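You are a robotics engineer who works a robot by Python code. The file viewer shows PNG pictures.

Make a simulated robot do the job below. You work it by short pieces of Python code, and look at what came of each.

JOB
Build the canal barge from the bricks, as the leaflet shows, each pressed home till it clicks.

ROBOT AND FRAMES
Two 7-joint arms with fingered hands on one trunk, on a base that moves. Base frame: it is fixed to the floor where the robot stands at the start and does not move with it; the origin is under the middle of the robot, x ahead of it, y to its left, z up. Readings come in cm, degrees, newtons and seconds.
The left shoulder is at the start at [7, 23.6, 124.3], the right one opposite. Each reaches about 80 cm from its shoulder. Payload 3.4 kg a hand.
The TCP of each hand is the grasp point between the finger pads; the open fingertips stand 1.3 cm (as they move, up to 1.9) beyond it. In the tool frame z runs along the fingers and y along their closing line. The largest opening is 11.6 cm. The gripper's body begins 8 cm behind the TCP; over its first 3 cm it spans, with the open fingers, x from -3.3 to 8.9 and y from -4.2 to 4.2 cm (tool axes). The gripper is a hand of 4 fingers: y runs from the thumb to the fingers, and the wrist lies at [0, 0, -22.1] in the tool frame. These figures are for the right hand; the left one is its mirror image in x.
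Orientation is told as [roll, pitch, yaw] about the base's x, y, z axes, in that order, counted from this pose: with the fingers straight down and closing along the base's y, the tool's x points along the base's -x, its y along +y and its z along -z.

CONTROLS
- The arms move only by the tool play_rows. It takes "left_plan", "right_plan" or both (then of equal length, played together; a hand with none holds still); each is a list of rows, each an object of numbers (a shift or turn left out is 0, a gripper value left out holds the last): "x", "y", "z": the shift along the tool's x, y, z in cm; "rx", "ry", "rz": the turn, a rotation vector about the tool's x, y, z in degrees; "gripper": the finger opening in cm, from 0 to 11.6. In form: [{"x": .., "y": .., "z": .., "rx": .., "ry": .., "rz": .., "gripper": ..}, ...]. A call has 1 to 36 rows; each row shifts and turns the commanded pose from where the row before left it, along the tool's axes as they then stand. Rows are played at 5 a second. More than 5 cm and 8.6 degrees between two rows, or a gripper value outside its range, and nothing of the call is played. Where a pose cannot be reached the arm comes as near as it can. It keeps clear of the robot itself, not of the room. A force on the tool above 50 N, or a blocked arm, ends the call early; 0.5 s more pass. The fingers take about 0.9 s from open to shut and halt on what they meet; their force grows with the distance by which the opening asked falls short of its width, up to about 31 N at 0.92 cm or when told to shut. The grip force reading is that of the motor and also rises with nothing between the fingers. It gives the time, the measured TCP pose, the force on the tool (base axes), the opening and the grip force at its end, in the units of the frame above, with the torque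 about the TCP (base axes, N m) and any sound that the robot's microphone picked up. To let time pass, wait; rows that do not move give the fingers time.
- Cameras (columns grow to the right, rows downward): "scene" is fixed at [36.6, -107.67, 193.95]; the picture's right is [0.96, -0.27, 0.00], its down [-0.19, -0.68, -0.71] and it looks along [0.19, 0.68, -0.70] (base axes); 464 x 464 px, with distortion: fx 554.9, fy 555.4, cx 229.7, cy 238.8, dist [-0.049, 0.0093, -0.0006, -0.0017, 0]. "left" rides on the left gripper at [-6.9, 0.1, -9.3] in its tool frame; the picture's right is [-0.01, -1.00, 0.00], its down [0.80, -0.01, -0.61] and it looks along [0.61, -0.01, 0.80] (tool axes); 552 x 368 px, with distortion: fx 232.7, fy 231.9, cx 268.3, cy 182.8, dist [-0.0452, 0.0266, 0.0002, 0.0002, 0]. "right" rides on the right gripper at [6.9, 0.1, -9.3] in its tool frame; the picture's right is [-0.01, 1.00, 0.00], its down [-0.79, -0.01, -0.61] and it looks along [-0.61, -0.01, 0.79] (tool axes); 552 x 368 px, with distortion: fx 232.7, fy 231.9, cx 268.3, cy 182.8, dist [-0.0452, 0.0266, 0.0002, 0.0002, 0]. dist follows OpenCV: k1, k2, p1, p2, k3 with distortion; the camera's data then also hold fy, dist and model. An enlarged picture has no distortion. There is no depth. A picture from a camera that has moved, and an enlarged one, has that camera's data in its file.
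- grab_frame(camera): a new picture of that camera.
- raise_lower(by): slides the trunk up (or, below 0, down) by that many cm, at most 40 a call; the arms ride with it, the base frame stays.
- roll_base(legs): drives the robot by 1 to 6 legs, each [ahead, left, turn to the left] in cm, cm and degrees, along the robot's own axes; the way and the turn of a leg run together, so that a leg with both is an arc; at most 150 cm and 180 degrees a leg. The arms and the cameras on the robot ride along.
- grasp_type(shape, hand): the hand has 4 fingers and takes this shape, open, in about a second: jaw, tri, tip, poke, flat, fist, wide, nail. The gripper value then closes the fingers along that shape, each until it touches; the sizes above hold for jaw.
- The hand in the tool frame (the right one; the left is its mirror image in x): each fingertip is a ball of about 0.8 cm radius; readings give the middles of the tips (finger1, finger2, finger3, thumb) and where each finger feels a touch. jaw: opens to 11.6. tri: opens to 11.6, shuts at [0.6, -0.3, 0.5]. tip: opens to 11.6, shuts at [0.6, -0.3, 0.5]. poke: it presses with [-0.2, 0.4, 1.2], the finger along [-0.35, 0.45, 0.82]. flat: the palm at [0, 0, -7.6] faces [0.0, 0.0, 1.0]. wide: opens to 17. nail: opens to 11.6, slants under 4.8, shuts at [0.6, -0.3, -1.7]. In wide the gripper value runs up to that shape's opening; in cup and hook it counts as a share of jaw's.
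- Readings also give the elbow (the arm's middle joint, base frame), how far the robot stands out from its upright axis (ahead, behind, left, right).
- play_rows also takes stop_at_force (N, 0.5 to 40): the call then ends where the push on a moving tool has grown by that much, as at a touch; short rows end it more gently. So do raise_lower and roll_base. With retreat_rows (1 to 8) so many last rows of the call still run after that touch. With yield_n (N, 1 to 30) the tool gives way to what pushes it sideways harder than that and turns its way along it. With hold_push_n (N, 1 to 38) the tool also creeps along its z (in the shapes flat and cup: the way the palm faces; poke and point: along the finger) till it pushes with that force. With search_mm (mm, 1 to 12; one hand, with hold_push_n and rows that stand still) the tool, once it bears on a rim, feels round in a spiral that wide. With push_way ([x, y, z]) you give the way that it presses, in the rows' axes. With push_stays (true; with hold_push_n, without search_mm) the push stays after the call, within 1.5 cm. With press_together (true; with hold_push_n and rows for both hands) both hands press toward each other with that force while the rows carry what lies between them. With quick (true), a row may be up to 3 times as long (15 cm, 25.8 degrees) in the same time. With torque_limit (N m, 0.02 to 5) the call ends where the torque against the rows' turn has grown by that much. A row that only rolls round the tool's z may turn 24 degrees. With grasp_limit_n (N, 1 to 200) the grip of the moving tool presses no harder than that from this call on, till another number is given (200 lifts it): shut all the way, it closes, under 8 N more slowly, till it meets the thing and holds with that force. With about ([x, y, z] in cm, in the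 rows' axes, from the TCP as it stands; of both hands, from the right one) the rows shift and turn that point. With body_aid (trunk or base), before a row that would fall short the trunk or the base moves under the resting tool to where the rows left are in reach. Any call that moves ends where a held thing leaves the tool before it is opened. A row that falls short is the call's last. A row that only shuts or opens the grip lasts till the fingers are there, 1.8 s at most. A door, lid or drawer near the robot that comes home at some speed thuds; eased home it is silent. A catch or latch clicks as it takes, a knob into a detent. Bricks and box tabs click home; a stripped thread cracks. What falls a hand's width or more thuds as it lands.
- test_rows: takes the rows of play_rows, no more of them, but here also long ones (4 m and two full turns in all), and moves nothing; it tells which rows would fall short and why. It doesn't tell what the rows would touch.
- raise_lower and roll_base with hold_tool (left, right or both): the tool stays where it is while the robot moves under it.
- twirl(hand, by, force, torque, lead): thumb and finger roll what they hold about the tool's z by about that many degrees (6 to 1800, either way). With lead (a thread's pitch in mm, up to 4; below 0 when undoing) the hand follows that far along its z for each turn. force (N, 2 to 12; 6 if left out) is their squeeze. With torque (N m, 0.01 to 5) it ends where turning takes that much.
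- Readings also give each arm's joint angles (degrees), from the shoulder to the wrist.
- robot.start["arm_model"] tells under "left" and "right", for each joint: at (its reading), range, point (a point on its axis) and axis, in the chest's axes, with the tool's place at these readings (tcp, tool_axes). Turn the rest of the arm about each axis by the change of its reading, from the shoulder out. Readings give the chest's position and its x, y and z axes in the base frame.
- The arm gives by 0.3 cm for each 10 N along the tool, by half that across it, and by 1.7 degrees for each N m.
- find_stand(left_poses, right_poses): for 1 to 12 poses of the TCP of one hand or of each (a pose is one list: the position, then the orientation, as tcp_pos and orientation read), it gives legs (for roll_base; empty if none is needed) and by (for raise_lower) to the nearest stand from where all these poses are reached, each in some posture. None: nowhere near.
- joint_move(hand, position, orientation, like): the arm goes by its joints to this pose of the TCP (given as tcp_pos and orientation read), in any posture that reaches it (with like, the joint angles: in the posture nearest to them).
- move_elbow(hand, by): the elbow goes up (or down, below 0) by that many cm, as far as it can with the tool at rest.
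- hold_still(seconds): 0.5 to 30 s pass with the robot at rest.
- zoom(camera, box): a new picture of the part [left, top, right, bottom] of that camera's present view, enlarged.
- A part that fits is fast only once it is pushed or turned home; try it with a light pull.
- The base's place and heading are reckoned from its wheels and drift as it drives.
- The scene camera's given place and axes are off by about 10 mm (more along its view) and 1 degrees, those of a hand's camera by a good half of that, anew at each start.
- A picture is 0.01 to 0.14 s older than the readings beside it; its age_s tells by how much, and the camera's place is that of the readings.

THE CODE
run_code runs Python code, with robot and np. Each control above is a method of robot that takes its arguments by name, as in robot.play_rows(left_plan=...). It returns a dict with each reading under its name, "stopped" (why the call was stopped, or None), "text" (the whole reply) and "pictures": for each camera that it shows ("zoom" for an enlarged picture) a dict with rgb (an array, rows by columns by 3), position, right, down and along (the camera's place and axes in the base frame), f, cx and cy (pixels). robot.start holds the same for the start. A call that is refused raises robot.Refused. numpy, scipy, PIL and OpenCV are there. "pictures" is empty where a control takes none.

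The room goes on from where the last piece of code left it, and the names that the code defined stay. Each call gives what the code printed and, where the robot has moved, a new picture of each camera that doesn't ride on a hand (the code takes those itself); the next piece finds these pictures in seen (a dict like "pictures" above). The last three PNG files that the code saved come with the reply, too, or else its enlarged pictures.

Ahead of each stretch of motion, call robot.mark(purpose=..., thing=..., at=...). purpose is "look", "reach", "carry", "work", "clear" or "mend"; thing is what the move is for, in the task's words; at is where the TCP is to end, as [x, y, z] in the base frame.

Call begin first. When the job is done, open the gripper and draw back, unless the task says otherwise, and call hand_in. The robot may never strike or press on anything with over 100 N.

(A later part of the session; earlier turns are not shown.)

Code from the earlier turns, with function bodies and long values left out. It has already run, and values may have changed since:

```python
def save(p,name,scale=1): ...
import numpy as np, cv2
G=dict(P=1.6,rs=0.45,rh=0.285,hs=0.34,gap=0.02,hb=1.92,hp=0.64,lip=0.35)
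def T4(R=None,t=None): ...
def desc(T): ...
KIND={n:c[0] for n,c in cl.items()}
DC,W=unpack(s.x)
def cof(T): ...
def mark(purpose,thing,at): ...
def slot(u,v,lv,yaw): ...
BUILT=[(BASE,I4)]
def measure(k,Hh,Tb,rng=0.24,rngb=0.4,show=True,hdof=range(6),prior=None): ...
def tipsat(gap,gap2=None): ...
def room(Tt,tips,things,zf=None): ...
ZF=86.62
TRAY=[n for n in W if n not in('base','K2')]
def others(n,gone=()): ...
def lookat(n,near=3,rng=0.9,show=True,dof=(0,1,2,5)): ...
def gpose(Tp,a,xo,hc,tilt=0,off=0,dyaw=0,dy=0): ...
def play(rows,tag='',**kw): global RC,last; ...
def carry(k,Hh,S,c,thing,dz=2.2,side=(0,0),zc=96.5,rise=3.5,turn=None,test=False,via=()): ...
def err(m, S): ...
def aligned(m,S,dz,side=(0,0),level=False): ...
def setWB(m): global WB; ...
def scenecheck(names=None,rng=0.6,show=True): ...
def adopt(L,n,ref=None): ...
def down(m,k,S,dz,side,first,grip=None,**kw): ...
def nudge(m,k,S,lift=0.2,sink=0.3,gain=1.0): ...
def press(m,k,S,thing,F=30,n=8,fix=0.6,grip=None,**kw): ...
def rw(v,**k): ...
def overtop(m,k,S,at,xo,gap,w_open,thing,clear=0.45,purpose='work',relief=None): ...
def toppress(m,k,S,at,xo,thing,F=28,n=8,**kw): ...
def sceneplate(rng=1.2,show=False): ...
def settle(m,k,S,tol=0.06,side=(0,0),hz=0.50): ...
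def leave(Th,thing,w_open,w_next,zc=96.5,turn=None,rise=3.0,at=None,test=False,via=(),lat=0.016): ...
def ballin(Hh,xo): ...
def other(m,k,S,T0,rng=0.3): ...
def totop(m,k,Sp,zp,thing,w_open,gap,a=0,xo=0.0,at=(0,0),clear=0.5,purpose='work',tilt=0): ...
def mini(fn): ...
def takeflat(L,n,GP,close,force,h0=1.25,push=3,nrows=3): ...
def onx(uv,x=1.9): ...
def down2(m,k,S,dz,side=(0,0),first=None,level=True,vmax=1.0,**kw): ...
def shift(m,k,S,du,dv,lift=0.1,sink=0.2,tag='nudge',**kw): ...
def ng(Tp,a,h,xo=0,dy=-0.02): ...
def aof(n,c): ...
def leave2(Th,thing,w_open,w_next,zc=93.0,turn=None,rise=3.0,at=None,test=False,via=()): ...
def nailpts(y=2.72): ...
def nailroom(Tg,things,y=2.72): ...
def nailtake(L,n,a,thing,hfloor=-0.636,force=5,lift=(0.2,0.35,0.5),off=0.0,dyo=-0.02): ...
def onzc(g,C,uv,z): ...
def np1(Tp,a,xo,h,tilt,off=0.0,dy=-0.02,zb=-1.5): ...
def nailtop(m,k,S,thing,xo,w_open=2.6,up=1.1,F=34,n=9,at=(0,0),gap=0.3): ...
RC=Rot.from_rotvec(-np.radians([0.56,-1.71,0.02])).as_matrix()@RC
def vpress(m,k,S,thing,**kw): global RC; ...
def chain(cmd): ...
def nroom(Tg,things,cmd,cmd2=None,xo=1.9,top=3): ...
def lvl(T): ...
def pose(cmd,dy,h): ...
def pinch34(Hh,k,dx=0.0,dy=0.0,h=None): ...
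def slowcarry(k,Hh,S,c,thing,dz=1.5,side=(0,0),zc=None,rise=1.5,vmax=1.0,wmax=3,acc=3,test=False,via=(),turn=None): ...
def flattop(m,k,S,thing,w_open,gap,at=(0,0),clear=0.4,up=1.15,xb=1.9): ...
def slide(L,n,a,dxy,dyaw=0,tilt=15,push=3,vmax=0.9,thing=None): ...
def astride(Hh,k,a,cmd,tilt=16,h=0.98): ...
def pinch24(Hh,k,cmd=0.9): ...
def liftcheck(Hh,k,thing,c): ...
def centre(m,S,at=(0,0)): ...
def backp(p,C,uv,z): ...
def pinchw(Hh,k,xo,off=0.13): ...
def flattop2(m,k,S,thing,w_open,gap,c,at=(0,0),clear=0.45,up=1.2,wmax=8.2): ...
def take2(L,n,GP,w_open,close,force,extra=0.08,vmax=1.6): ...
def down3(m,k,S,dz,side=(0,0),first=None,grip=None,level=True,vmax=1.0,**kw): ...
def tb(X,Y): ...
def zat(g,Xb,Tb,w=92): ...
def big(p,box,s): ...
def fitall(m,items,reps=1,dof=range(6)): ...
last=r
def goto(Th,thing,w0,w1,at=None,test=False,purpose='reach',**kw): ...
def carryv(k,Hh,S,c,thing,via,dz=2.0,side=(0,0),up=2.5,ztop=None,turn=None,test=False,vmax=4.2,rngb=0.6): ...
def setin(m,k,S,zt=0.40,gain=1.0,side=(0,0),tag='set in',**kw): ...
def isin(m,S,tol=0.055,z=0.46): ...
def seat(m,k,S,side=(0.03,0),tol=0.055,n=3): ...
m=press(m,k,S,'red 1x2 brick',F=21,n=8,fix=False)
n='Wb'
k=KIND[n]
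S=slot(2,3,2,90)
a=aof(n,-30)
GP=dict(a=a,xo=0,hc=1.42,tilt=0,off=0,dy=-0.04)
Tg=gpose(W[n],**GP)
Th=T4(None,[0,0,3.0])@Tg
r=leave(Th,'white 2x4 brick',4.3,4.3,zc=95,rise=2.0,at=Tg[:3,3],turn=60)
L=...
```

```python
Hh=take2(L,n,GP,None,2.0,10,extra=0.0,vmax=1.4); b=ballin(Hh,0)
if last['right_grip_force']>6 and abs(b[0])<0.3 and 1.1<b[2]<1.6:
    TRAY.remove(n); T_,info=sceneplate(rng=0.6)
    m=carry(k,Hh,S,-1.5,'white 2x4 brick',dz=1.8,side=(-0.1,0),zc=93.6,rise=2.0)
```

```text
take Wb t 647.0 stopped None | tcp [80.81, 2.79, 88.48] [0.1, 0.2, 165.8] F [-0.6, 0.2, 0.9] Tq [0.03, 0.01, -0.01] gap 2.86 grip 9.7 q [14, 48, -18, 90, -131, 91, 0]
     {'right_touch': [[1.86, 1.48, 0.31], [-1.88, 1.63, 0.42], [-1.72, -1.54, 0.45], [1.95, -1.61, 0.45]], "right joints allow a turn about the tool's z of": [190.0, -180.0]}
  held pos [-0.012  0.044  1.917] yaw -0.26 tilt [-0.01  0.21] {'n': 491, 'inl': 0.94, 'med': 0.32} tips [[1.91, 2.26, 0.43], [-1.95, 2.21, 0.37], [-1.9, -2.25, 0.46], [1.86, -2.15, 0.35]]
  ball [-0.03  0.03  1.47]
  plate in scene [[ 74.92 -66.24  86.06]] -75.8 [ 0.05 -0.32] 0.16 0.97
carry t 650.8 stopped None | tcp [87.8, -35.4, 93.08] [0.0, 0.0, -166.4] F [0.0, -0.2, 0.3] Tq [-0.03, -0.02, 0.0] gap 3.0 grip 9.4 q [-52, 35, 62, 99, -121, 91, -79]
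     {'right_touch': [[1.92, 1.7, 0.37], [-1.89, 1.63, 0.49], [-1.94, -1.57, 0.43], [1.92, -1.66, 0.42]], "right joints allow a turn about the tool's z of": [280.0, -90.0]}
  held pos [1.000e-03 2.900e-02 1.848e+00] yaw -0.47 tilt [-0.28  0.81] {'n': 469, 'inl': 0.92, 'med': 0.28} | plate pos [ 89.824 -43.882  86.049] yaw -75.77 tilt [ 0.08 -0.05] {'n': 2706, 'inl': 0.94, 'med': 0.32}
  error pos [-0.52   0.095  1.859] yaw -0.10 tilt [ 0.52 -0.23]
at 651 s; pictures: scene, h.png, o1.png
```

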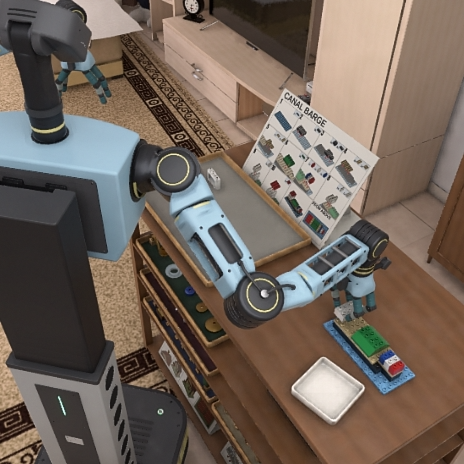

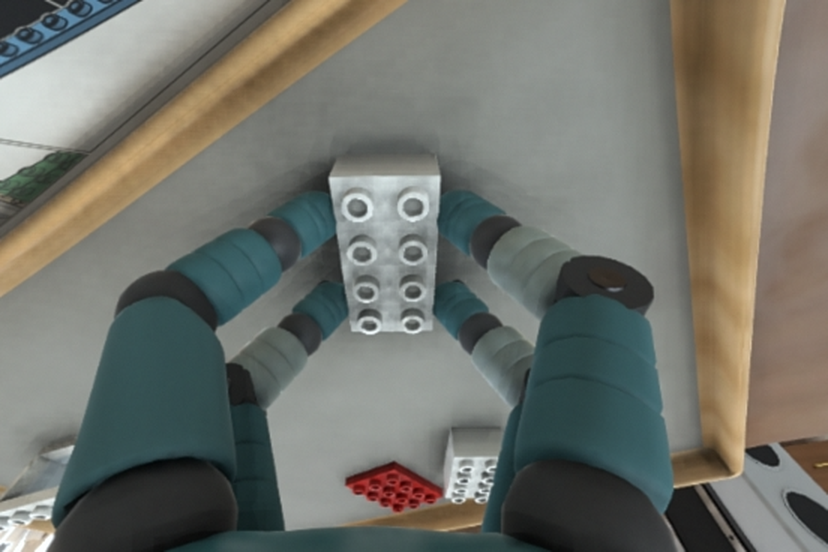

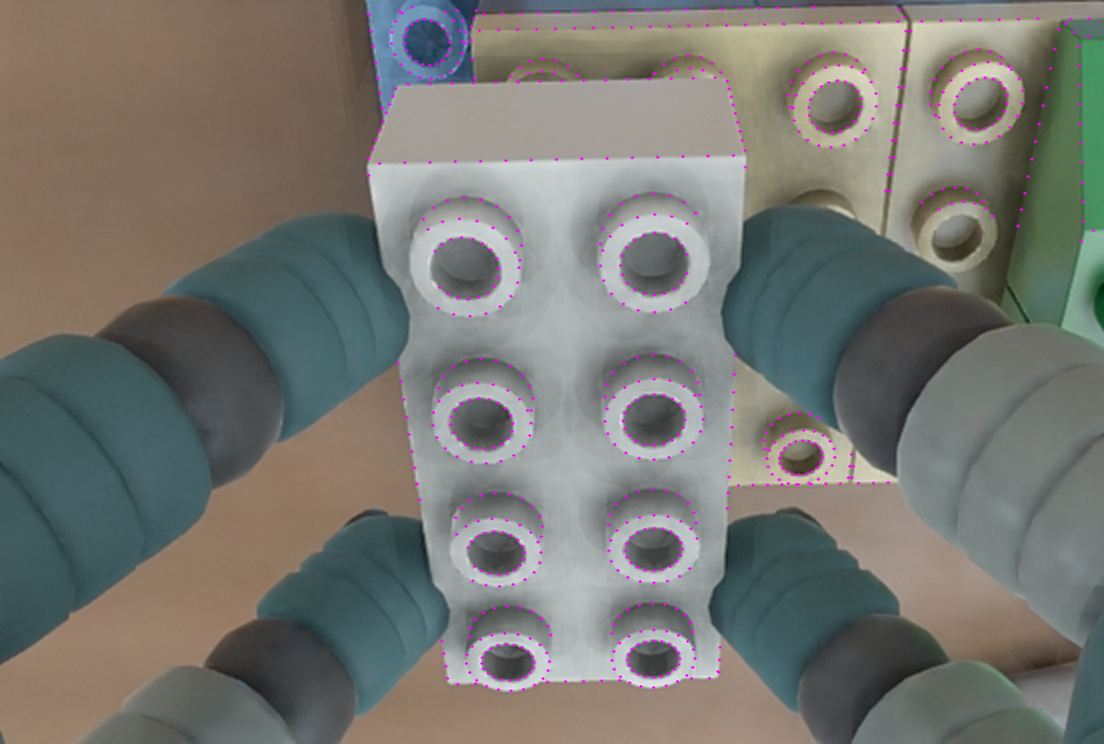

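```python
m=down3(m,k,S,0.66,side=(0,0.03),first=(1.2,(0,0.03)),grip=1.6,grasp_limit_n=14,vmax=0.9); print(ballin(m['Hh'],0))
```

```text
lower t 651.7 stopped None | tcp [88.05, -36.02, 91.85] [0.3, -0.3, -166.4] F [-0.7, 0.3, -0.6] Tq [-0.01, 0.0, -0.03] gap 3.0 grip 14.3 q [-52, 36, 61, 96, -122, 89, -80]
     {'right_touch': [[1.94, 1.64, 0.34], [-1.88, 1.61, 0.36], [-1.9, -1.56, 0.33], [1.89, -1.64, 0.44]], "right joints allow a turn about the tool's z of": [280.0, -90.0]}
  held pos [-0.002  0.02   1.833] yaw -0.61 tilt [-0.18  0.58] {'n': 461, 'inl': 0.93, 'med': 0.3} | plate pos [ 89.706 -43.748  85.861] yaw -75.80 tilt [ 0.03 -0.15] {'n': 2558, 'inl': 0.92, 'med': 0.33}
  error pos [0.224 0.067 0.716] yaw 0.08 tilt [-0.04  0.16] tips [[1.95, 2.09, 0.39], [-1.82, 2.08, 0.43], [-1.92, -2.06, 0.37], [1.9, -2.08, 0.42]]
[0.01 0.03 1.39]
at 652 s; pictures: scene, o1.png
```

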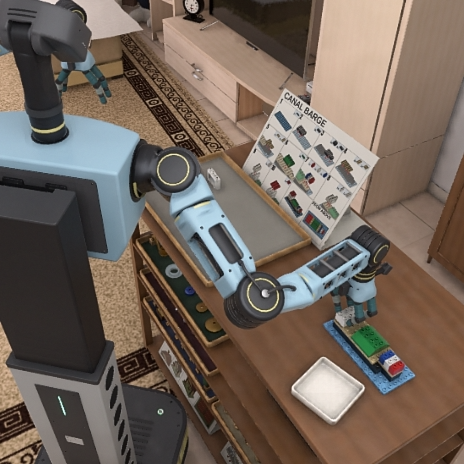

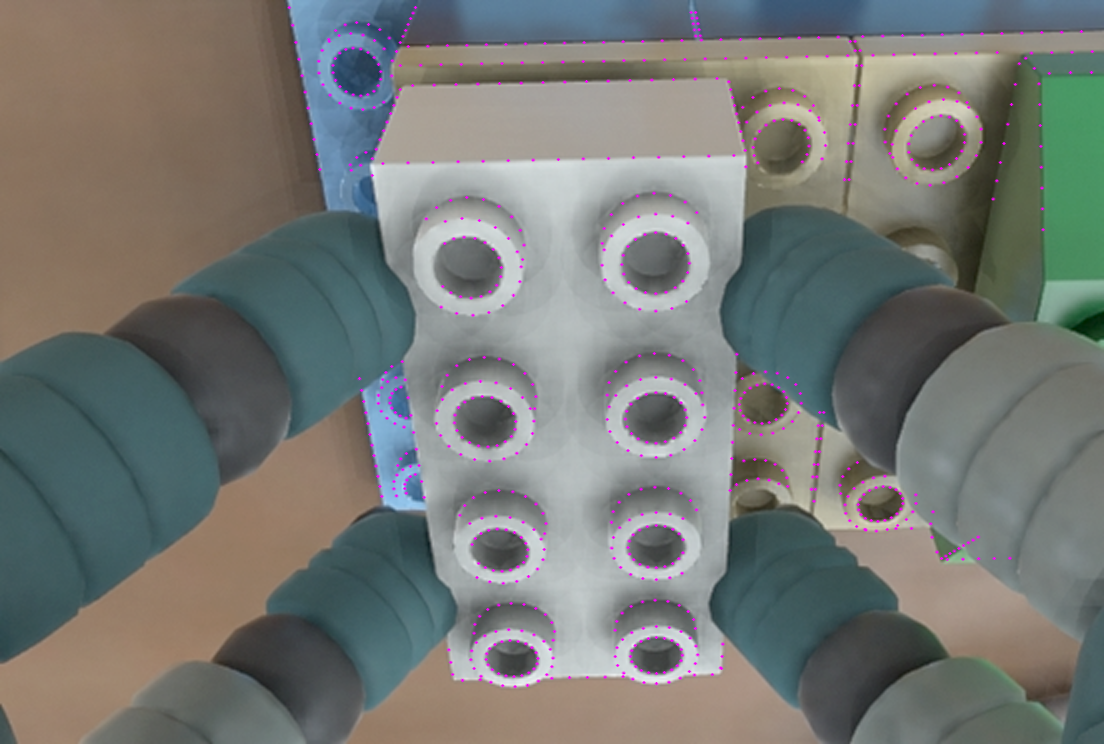

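```python
m=setin(m,k,S,0.56,side=(0.02,0.03))
E=err(m,S)
if E[2,3]>0.47 and max(abs(E[0,3]),abs(E[1,3]-0.03))<0.15: m=setin(m,k,S,0.38,side=(0,0.03))
```

```text
set in t 652.6 stopped None | tcp [87.97, -35.94, 91.68] [0.4, -0.3, -166.4] F [0.0, -0.1, -0.3] Tq [0.01, 0.01, 0.0] gap 3.0 grip 14.4 q [-52, 36, 60, 97, -122, 89, -80]
     {'right_touch': [[1.82, 1.56, 0.5], [-1.92, 1.57, 0.4], [-1.75, -1.57, 0.44], [1.86, -1.57, 0.39]], "right joints allow a turn about the tool's z of": [280.0, -90.0]}
  held pos [-1.000e-03  2.000e-02  1.835e+00] yaw -0.59 tilt [-0.19  0.58] {'n': 462, 'inl': 0.94, 'med': 0.27} | plate pos [ 89.894 -43.707  85.873] yaw -75.88 tilt [ 0.05 -0.18] {'n': 2436, 'inl': 0.92, 'med': 0.34}
  error pos [-0.036  0.082  0.58 ] yaw 0.05 tilt [-0.11  0.09]
set in t 653.6 stopped None | tcp [87.95, -35.93, 91.47] [0.4, -0.3, -166.4] F [-0.1, 1.3, 2.7] Tq [0.06, 0.01, -0.08] gap 3.0 grip 14.0 q [-52, 35, 60, 96, -122, 89, -80]
     {'right_touch': [[1.91, 1.62, 0.37], [-2.01, 1.58, 0.42], [-1.95, -1.63, 0.38], [1.91, -1.57, 0.46]], "right joints allow a turn about the tool's z of": [280.0, -90.0]}
  held pos [-0.002  0.02   1.833] yaw -0.60 tilt [-0.18  0.57] {'n': 461, 'inl': 0.93, 'med': 0.29} | plate pos [ 89.757 -43.657  86.048] yaw -75.78 tilt [ 0.05 -0.18] {'n': 2486, 'inl': 0.91, 'med': 0.34}
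  error pos [0.018 0.055 0.452] yaw 0.06 tilt [-0.1   0.14]
at 654 s; pictures: scene, o1.png
```

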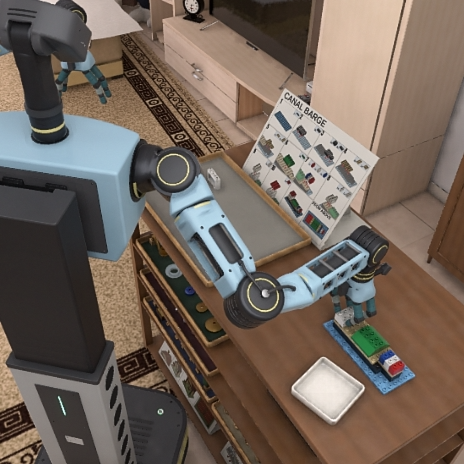

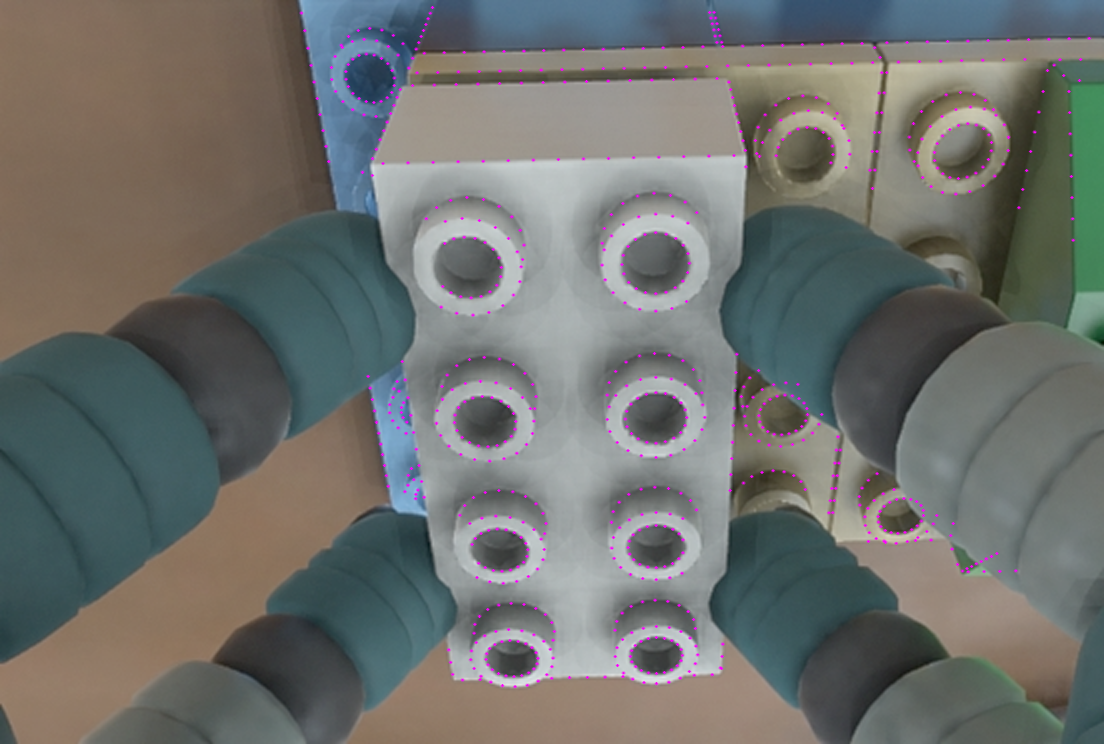

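```python
def press2(m,k,S,thing,F,duv=(0,0),n=9,**kw):
    E=err(m,S); d=RC.T@m['Tb'][:3,:3]@np.array([duv[0],duv[1],0]); w=RC.T@np.array([0,0,-1.])
    mark('work',thing,m['Tv'][:3,3]-[0,0,E[2,3]])
    if w[2]<0.999: kw['push_way']=[float(v) for v in w]
    r=play([rw(d)]+[{'z':0}]*n,'press',hold_push_n=F,**kw)
    m=measure(k,m['Hh'],m['Tb'],rng=0.32); print('  error',desc(err(m,S)),'tips',r['right_fingertips']); m['click']='click' in str(r.get('heard','')); return m
m=press2(m,k,S,'white 2x4 brick',35,duv=(-0.015,-0.04),n=9); print(m['click'],ballin(m['Hh'],0))
```

```text
press t 656.0 stopped None | tcp [87.9, -35.92, 90.88] [0.6, 0.4, -166.3] F [1.9, -2.0, 35.5] Tq [-0.05, 0.03, -0.03] gap 3.18 grip 14.0 q [-51, 36, 58, 94, -122, 87, -80]
     {'right_mean force': [1.17, -1.22, 27.9], 'right_touch': [[1.9, 1.65, 0.31], [-1.83, 1.59, 0.3], [-1.91, -1.47, 0.28], [1.94, -1.63, 0.3]], "right joints allow a turn about the tool's z of": [280.0, -90.0], 'heard': 'click'}
  held pos [-0.007  0.036  1.601] yaw -0.47 tilt [0.08 0.67] {'n': 458, 'inl': 0.93, 'med': 0.29} | plate pos [ 89.709 -43.679  85.998] yaw -75.86 tilt [ 0.06 -0.11] {'n': 2397, 'inl': 0.91, 'med': 0.34}
  error pos [0.008 0.02  0.026] yaw 0.06 tilt [-0.18 -0.11] tips [[1.89, 2.09, 0.3], [-1.91, 2.15, 0.33], [-1.93, -2.01, 0.28], [1.89, -2.1, 0.33]]
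True [-0.03  0.02  1.25]
at 656 s; pictures: scene, o1.png
```

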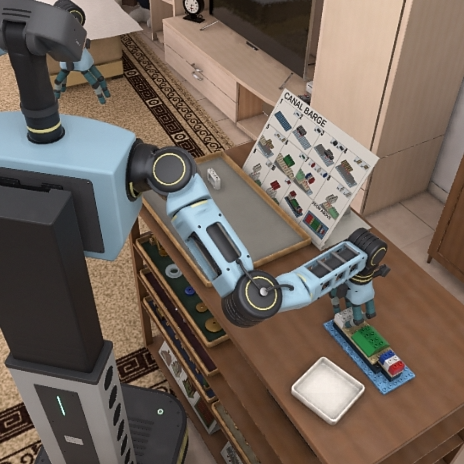

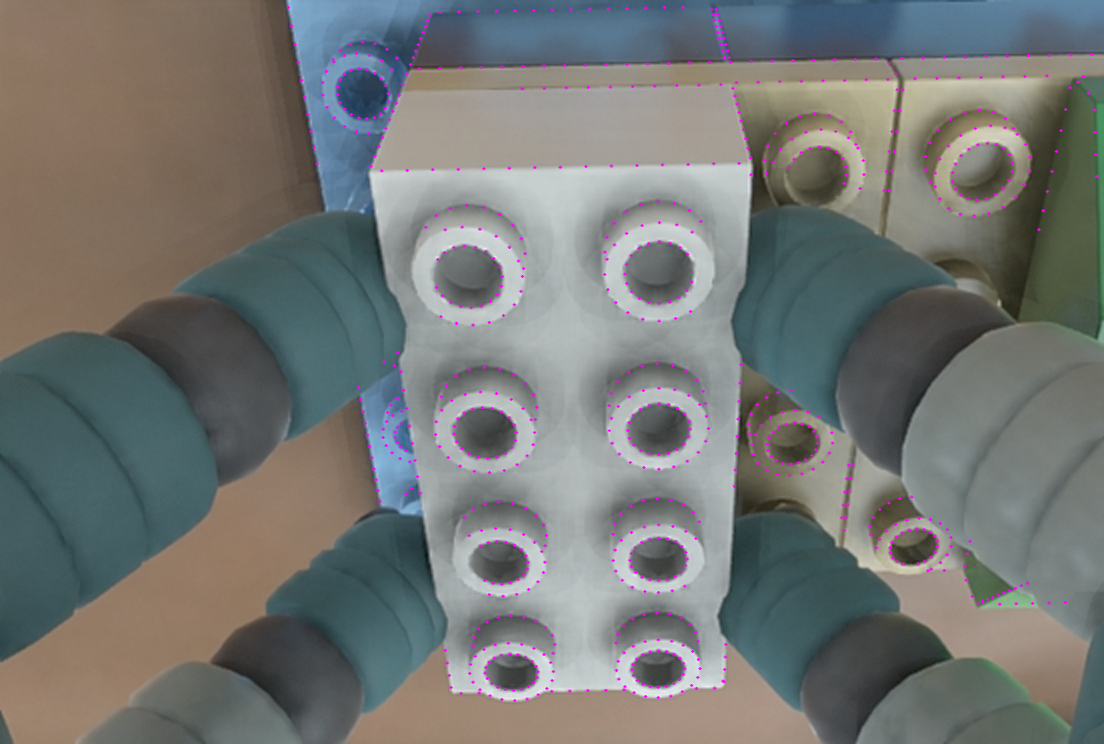

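```python
BUILT.append((k,S)); setWB(m)
n='WN'; k=KIND[n]; S=slot(3.5,3,2,90); a=aof(n,-7)
GP=dict(a=a,xo=1.9,hc=3.3,tilt=0,off=0,dy=-0.04); Tg=gpose(W[n],**GP); Th=T4(None,[0,0,2.9])@Tg
print(cof(Tg),room(Tg,tipsat(7.6),others(n),ZF),Th[:3,3])
r=leave(Th,'window',4.1,7.6,zc=95.0,rise=2.2,at=Tg[:3,3])
if r is None: L=lookat(n); save(L['g'],'h.png',1.5); print(last['right_elbow'],last['right_fingertips'])
```

```text
-7.064776371543331 [(6.65, 'rim'), (11.11, 'R34')] [68.80673431 26.10580949 93.26269552]
to window t 662.0 stopped None | tcp [68.78, 26.08, 92.78] [-0.2, 0.0, -171.7] F [-0.3, -0.3, -0.2] Tq [-0.01, -0.02, 0.02] gap 7.68 grip 0.1 q [56, 12, -44, 47, -139, 90, -14]
     {"right joints allow a turn about the tool's z of": [190.0, -160.0]}
   WN in tool pos [ 1.798 -0.127  6.21 ] yaw 89.91 tilt [-0.02 -0.12] moved [-0.09  0.22 -0.1 ] 0.12 {'n': 347, 'inl': 0.84, 'med': 0.29}
[63.38, -2.95, 116.84] [[1.91, 4.6, 0.46], [-1.97, 4.58, 0.52], [-1.89, -4.67, 0.49], [1.92, -4.6, 0.49]]
at 662 s; pictures: scene, o1.png, h.png
```

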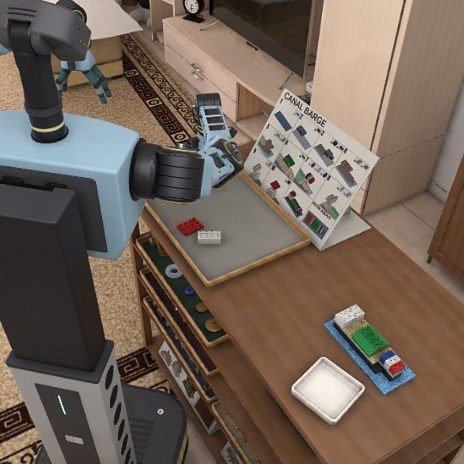

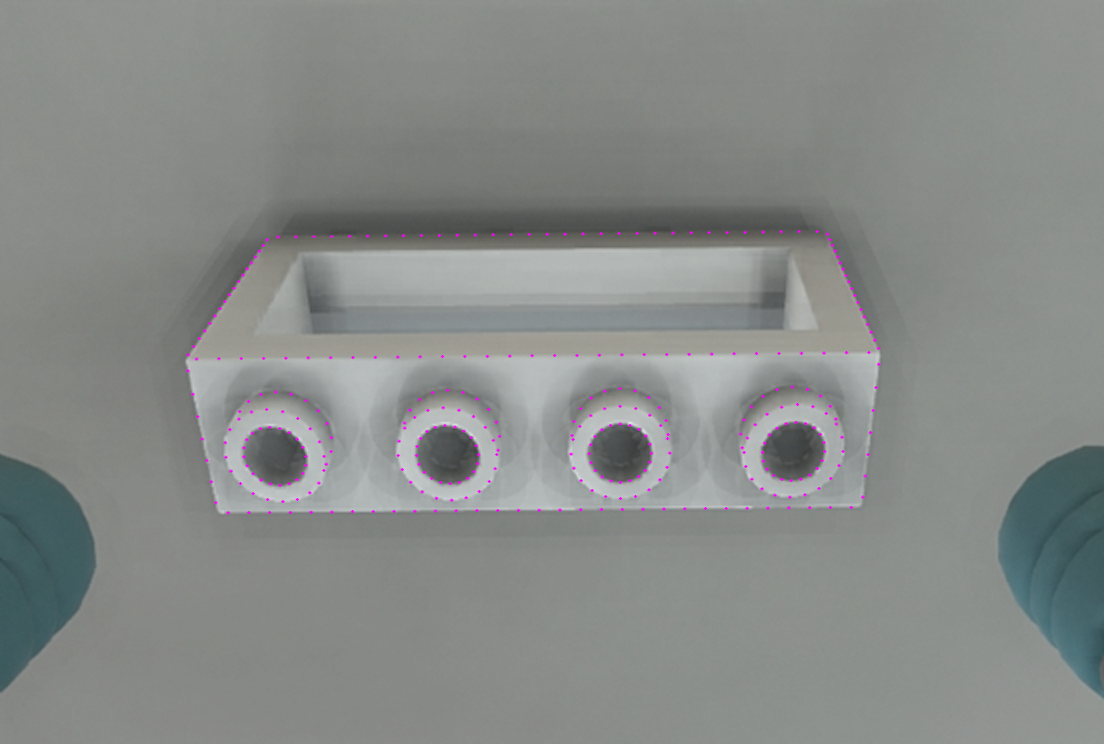

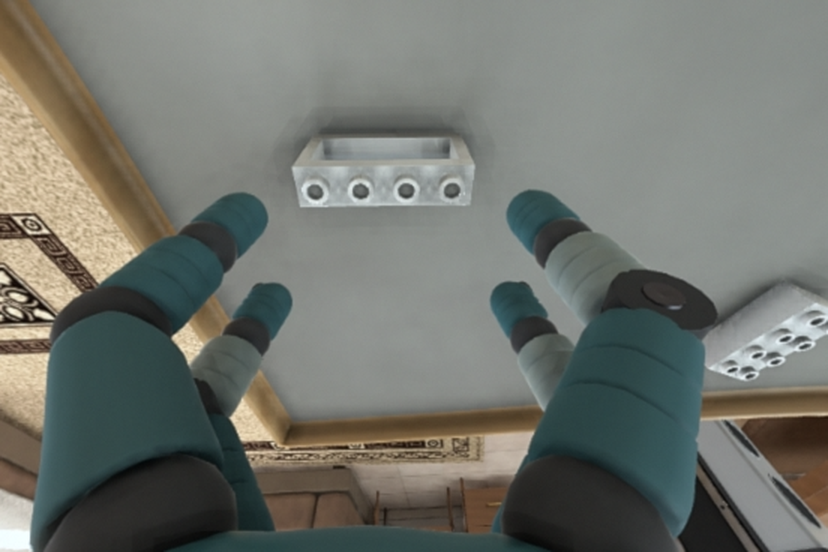

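```python
def hgt(k): return {'b':G['hb'],'p':G['hp'],'s':G['hb'],'w':G['hb']+1.92}[k[0]]
L=lookat(n)
Hh=take2(L,n,GP,None,3.8,9,extra=0.0,vmax=1.3); b=ballin(Hh,1.9)
```

```text
WN in tool pos [ 1.796 -0.127  6.247] yaw 89.91 tilt [-0.02 -0.12] moved [-0.09  0.22 -0.14] 0.12 {'n': 349, 'inl': 0.83, 'med': 0.25}
take WN t 664.5 stopped None | tcp [68.59, 26.14, 90.45] [-0.2, 0.0, -171.7] F [-0.2, -0.2, -0.2] Tq [0.01, 0.03, 0.02] gap 4.87 grip 8.8 q [56, 10, -45, 42, -139, 86, -15]
     {'right_touch': [[1.88, 3.26, 0.5], None, None, [1.89, -2.95, 0.33]], "right joints allow a turn about the tool's z of": [190.0, -160.0]}
  held pos [1.967 0.152 3.819] yaw 89.85 tilt [0.51 0.28] {'n': 301, 'inl': 0.79, 'med': 0.27} tips [[1.85, 3.77, 0.45], [-1.96, 1.91, 0.2], [-1.94, -1.96, 0.18], [1.9, -3.59, 0.39]]
  ball [-0.08 -0.15  3.36]
at 664 s; pictures: scene, o1.png, h.png
```

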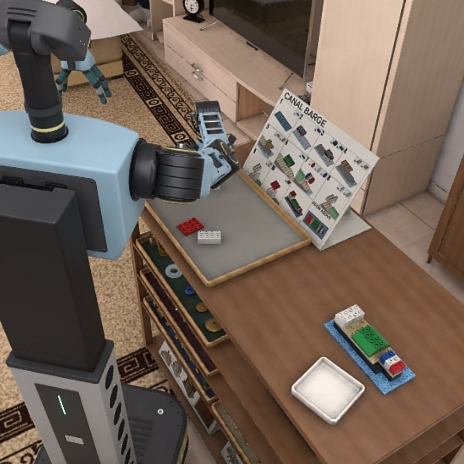

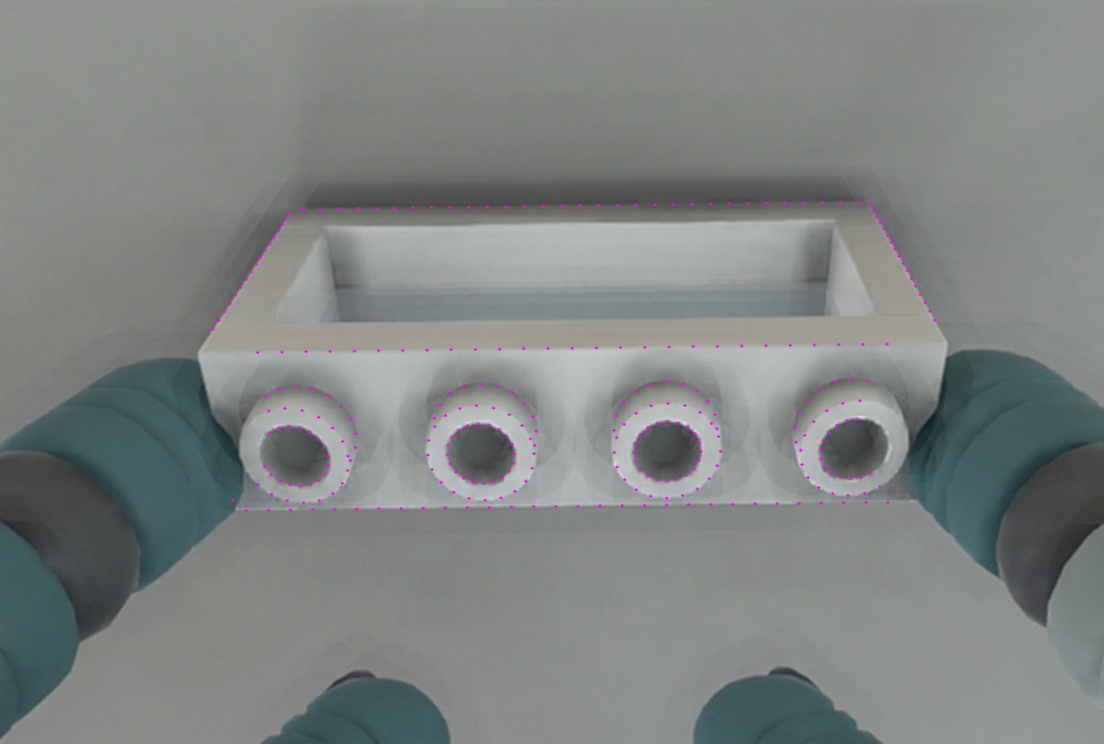

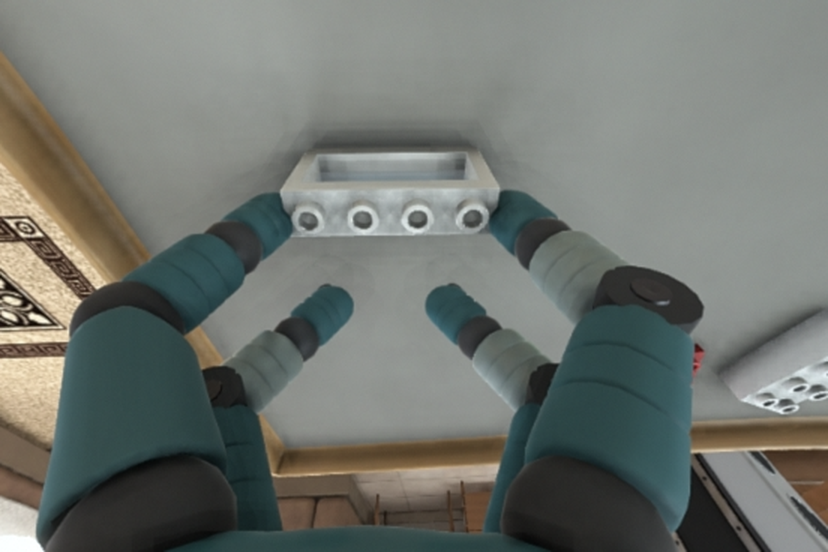

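```python
TRAY.remove(n); T_,info=sceneplate(rng=0.6)
m=carry(k,Hh,S,-91.5,'window',dz=2.8,side=(0.35,0),zc=97.0,rise=2.0)
```

```text
plate in scene [[ 75.05 -66.29  86.03]] -75.88 [ 0.26 -0.24] 0.03 0.97
carry t 669.7 stopped None | tcp [88.41, -36.68, 96.18] [0.0, 0.5, 104.1] F [-0.4, -0.2, 0.3] Tq [-0.01, -0.02, 0.03] gap 4.86 grip 9.0 q [21, 125, -88, 100, -47, 34, 2]
     {'right_touch': [[1.97, 3.29, 0.5], None, None, [1.89, -3.03, 0.45]], "right joints allow a turn about the tool's z of": [250.0, -180.0]}
  held pos [1.951 0.158 3.869] yaw 89.84 tilt [0.94 0.33] {'n': 304, 'inl': 0.89, 'med': 0.33} | plate pos [ 90.021 -43.368  86.228] yaw -75.88 tilt [-0.16  0.04] {'n': 1408, 'inl': 0.82, 'med': 0.4}
  error pos [ 4.050e-01 -2.000e-03  2.909e+00] yaw 0.11 tilt [ 0.54 -0.16]
at 670 s; pictures: scene, o1.png
```

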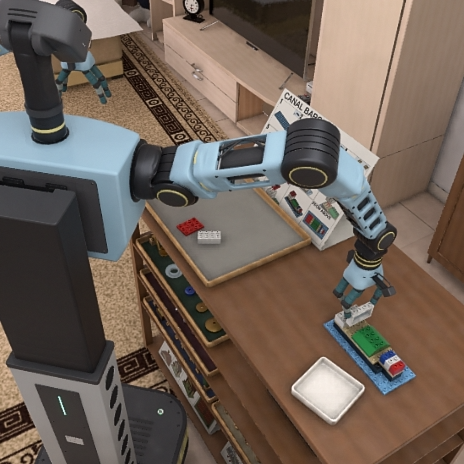

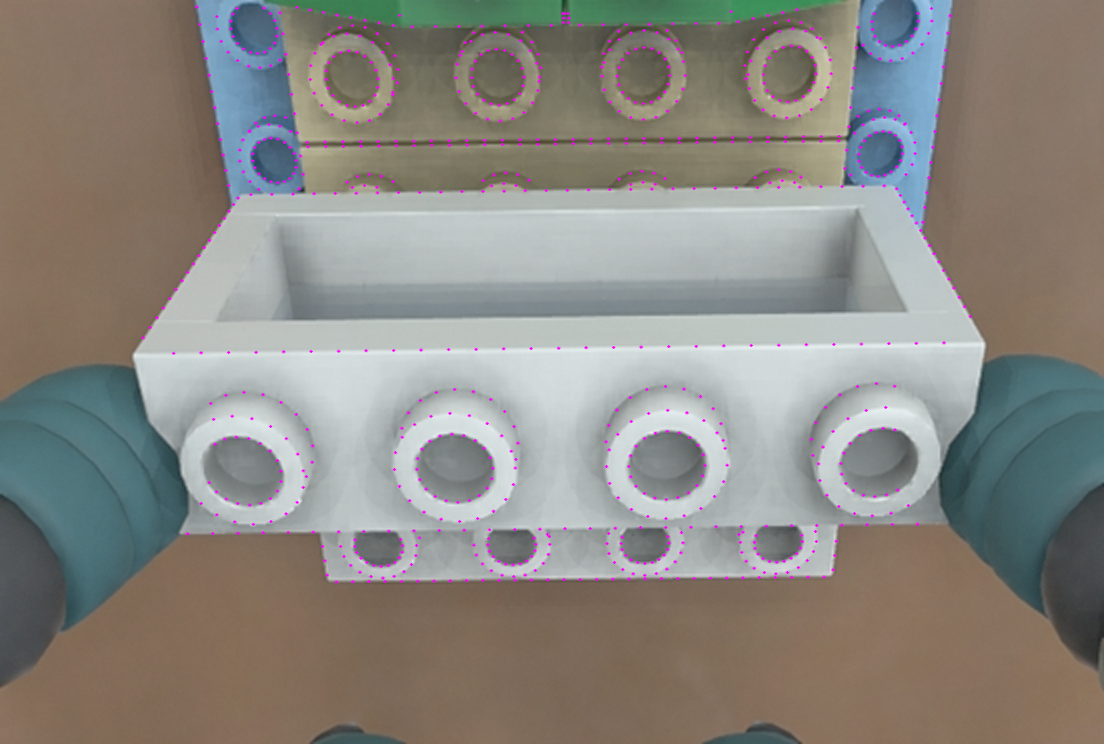

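```python
m=down3(m,k,S,0.72,side=(0.17,0),first=(2.2,(0.3,0)),grip=0.0,grasp_limit_n=16,vmax=0.9); print(ballin(m['Hh'],1.9)); save(m['g'],'h.png',1.5)
```

```text
lower t 670.7 stopped None | tcp [88.27, -36.17, 93.82] [0.3, 0.8, 104.1] F [-0.8, -0.2, 0.1] Tq [-0.01, 0.01, 0.03] gap 4.52 grip 16.0 q [20, 121, -88, 98, -48, 32, 4]
     {'right_touch': [[1.91, 3.28, 0.54], None, None, [1.89, -3.02, 0.48]], "right joints allow a turn about the tool's z of": [250.0, -180.0]}
  held pos [1.952 0.179 3.866] yaw 89.86 tilt [0.93 0.32] {'n': 302, 'inl': 0.89, 'med': 0.33} | plate pos [ 89.995 -43.504  85.851] yaw -75.96 tilt [-0.18  0.03] {'n': 1344, 'inl': 0.84, 'med': 0.38}
  error pos [ 0.057 -0.178  0.872] yaw 0.18 tilt [0.3  0.21] tips [[1.85, 3.77, 0.45], [-1.88, 0.84, -0.14], [-1.95, -0.9, -0.08], [1.91, -3.57, 0.34]]
[-0.1  -0.15  3.43]
at 671 s; pictures: scene, o1.png, h.png
```

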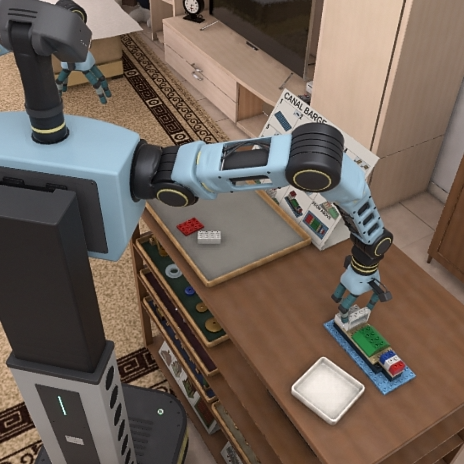

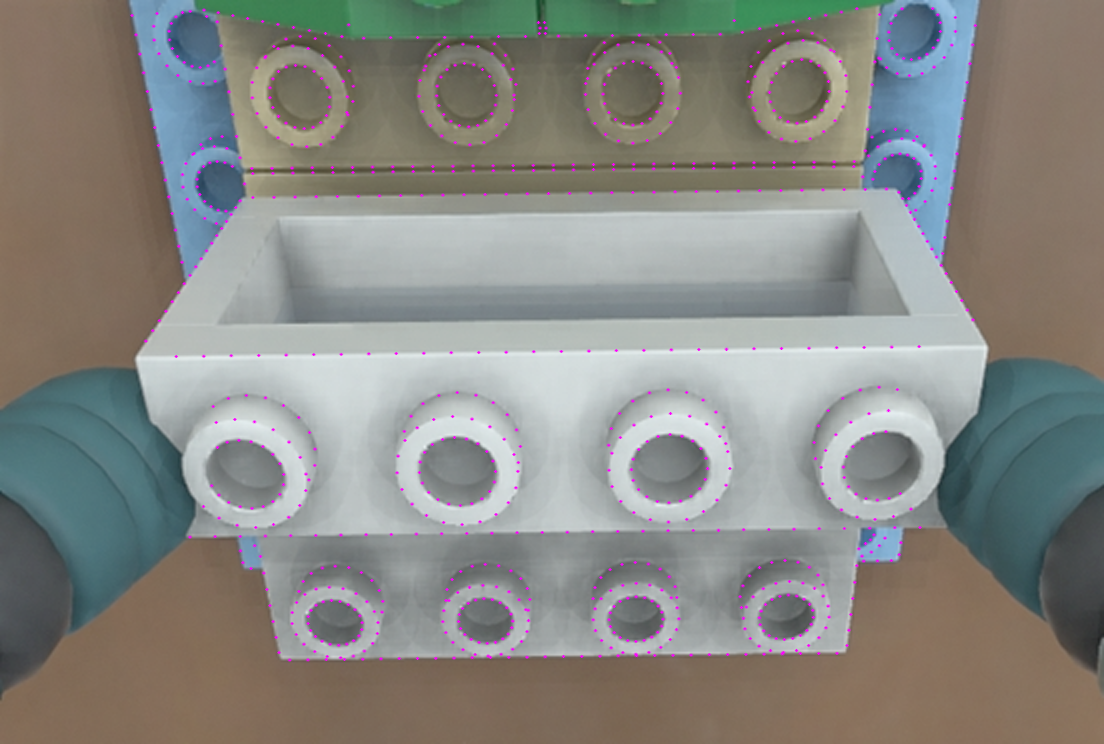

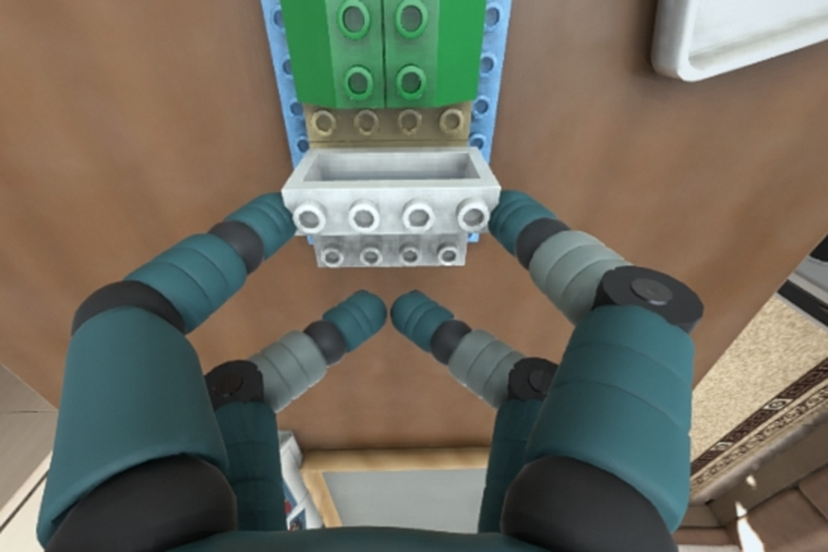

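```python
m=setin(m,k,S,0.6,side=(0.05,0))
E=err(m,S)
if E[2,3]>0.47 and max(abs(E[0,3]-0.03),abs(E[1,3]))<0.15: m=setin(m,k,S,0.38,side=(0.03,0))
```

```text
set in t 671.9 stopped None | tcp [88.38, -36.11, 93.52] [0.5, 1.3, 103.7] F [0.8, 0.4, -0.8] Tq [0.01, 0.03, 0.0] gap 4.49 grip 16.3 q [19, 120, -87, 98, -48, 32, 5]
     {'right_touch': [[1.9, 3.3, 0.44], None, None, [1.97, -2.99, 0.51]], "right joints allow a turn about the tool's z of": [250.0, -180.0]}
  held pos [1.952 0.179 3.865] yaw 89.87 tilt [0.94 0.32] {'n': 302, 'inl': 0.89, 'med': 0.33} | plate pos [ 90.007 -43.512  86.065] yaw -75.88 tilt [-0.11  0.06] {'n': 1396, 'inl': 0.82, 'med': 0.41}
  error pos [ 0.069 -0.069  0.499] yaw -0.28 tilt [-0.06  0.41]
set in t 672.7 stopped None | tcp [88.22, -36.12, 93.48] [0.5, 1.3, 103.7] F [0.0, -0.9, -0.3] Tq [0.03, 0.0, 0.03] gap 4.51 grip 15.9 q [19, 120, -87, 98, -49, 32, 5]
     {'right_touch': [[1.87, 3.23, 0.53], None, None, [1.94, -2.95, 0.46]], "right joints allow a turn about the tool's z of": [250.0, -180.0]}
  held pos [2.013 0.178 3.86 ] yaw 89.84 tilt [-0.05  0.34] {'n': 302, 'inl': 0.92, 'med': 0.31} | plate pos [ 90.021 -43.511  86.123] yaw -75.89 tilt [-0.11  0.07] {'n': 1364, 'inl': 0.81, 'med': 0.4}
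  error pos [ 0.02  -0.028  0.471] yaw -0.23 tilt [-1.    0.39]
at 673 s; pictures: scene, o1.png
```

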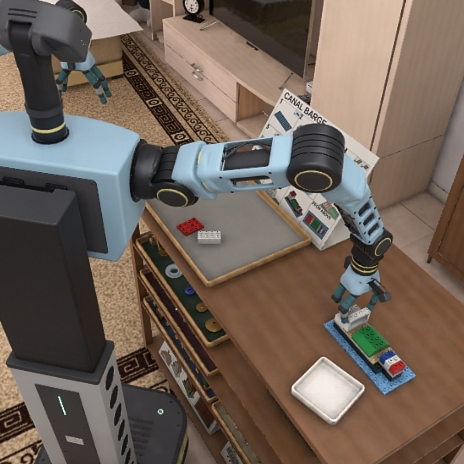

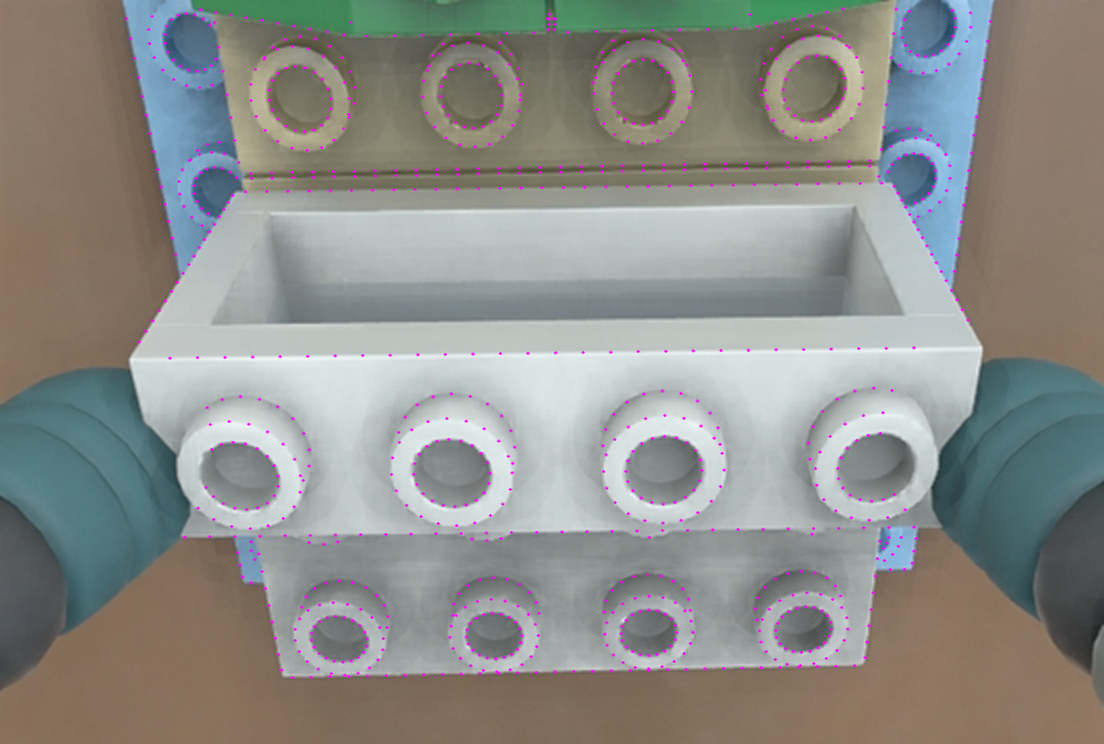

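```python
m=press2(m,k,S,'window',26,duv=(0.04,0.025),n=9); print(m['click'],ballin(m['Hh'],1.9))
```

```text
press t 674.9 stopped None | tcp [88.45, -36.11, 92.59] [0.1, 2.1, 103.8] F [-0.2, 1.2, 22.6] Tq [-0.42, -0.07, 0.02] gap 4.45 grip 15.6 q [18, 118, -87, 96, -50, 30, 6]
     {'right_mean force': [0.12, 0.97, 18.68], 'right_touch': [[1.89, 3.38, 0.44], None, None, [1.93, -3.07, 0.38]], "right joints allow a turn about the tool's z of": [240.0, -180.0], 'heard': 'click'}
  held pos [1.879 0.233 3.351] yaw 89.68 tilt [1.97 0.26] {'n': 289, 'inl': 0.9, 'med': 0.33} | plate pos [ 90.005 -43.597  86.08 ] yaw -75.90 tilt [-0.17  0.13] {'n': 1331, 'inl': 0.81, 'med': 0.43}
  error pos [0.021 0.003 0.018] yaw -0.03 tilt [0.15 0.05] tips [[1.97, 3.87, 0.41], [-1.88, 0.84, -0.14], [-1.95, -0.9, -0.08], [1.9, -3.39, 0.44]]
True [-0.01 -0.07  2.89]
at 675 s; pictures: scene, o1.png
```

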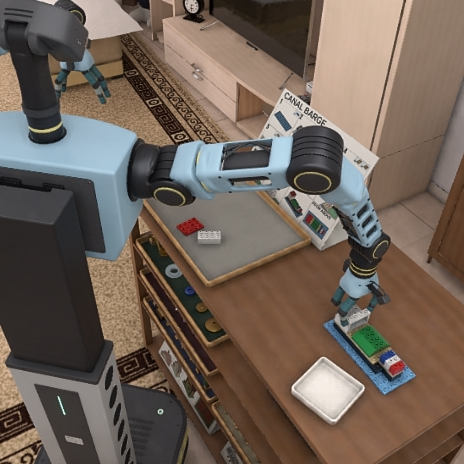

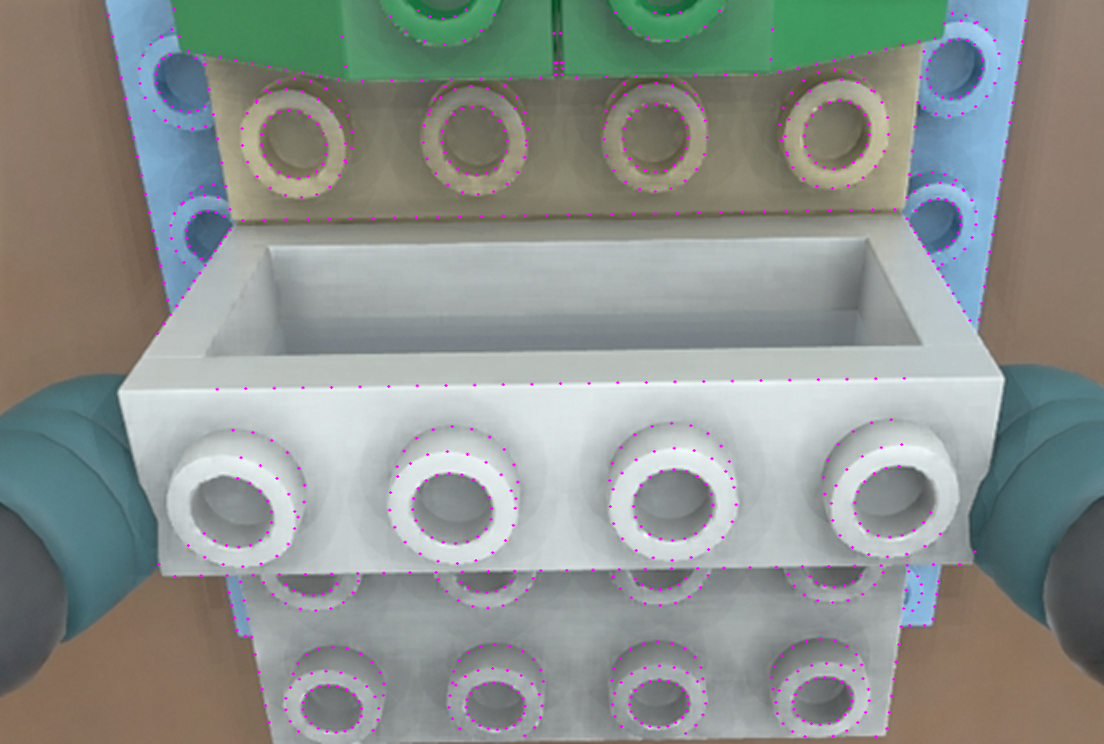

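```python
BUILT.append((k,S)); setWB(m)
n='Wa'; k=KIND[n]; S=slot(2,3,3,90); a=aof(n,60)
GP=dict(a=a,xo=1.9,hc=1.55,tilt=0,off=0,dy=-0.04); Tg=gpose(W[n],**GP); Th=T4(None,[0,0,2.9])@Tg
print(cof(Tg),room(Tg,tipsat(7.5),others(n),ZF),Th[:3,3])
r=leave(Th,'white 2x4 brick',7.5,7.5,zc=96.2,rise=2.2,at=Tg[:3,3],turn=150,via=[tb(72,-30)])
if r is None: L=lookat(n); save(L['g'],'h.png',1.5); print(last['right_elbow'],last['right_fingertips'])
```

```text
59.59397781701887 [(1.67, 'R34'), (1.79, 'rim')] [62.45662343  0.09674499 91.51269552]
to white 2x4 brick t 681.8 stopped None | tcp [62.44, -0.03, 91.25] [0.2, -0.2, -104.7] F [-0.1, 0.2, -0.2] Tq [0.0, -0.01, 0.01] gap 7.4 grip 0.0 q [14, 58, -41, 125, -129, 91, -51]
     {"right joints allow a turn about the tool's z of": [260.0, -120.0]}
   Wa in tool pos [2.01  0.076 4.637] yaw 90.04 tilt [-0.26  0.28] moved [ 0.19 -0.03 -0.18] 0.19 {'n': 549, 'inl': 0.87, 'med': 0.32}
[72.15, -27.29, 115.28] [[1.92, 4.59, 0.47], [-1.9, 4.48, 0.41], [-1.93, -4.43, 0.46], [1.81, -4.58, 0.48]]
at 682 s; pictures: scene, o1.png, h.png
```

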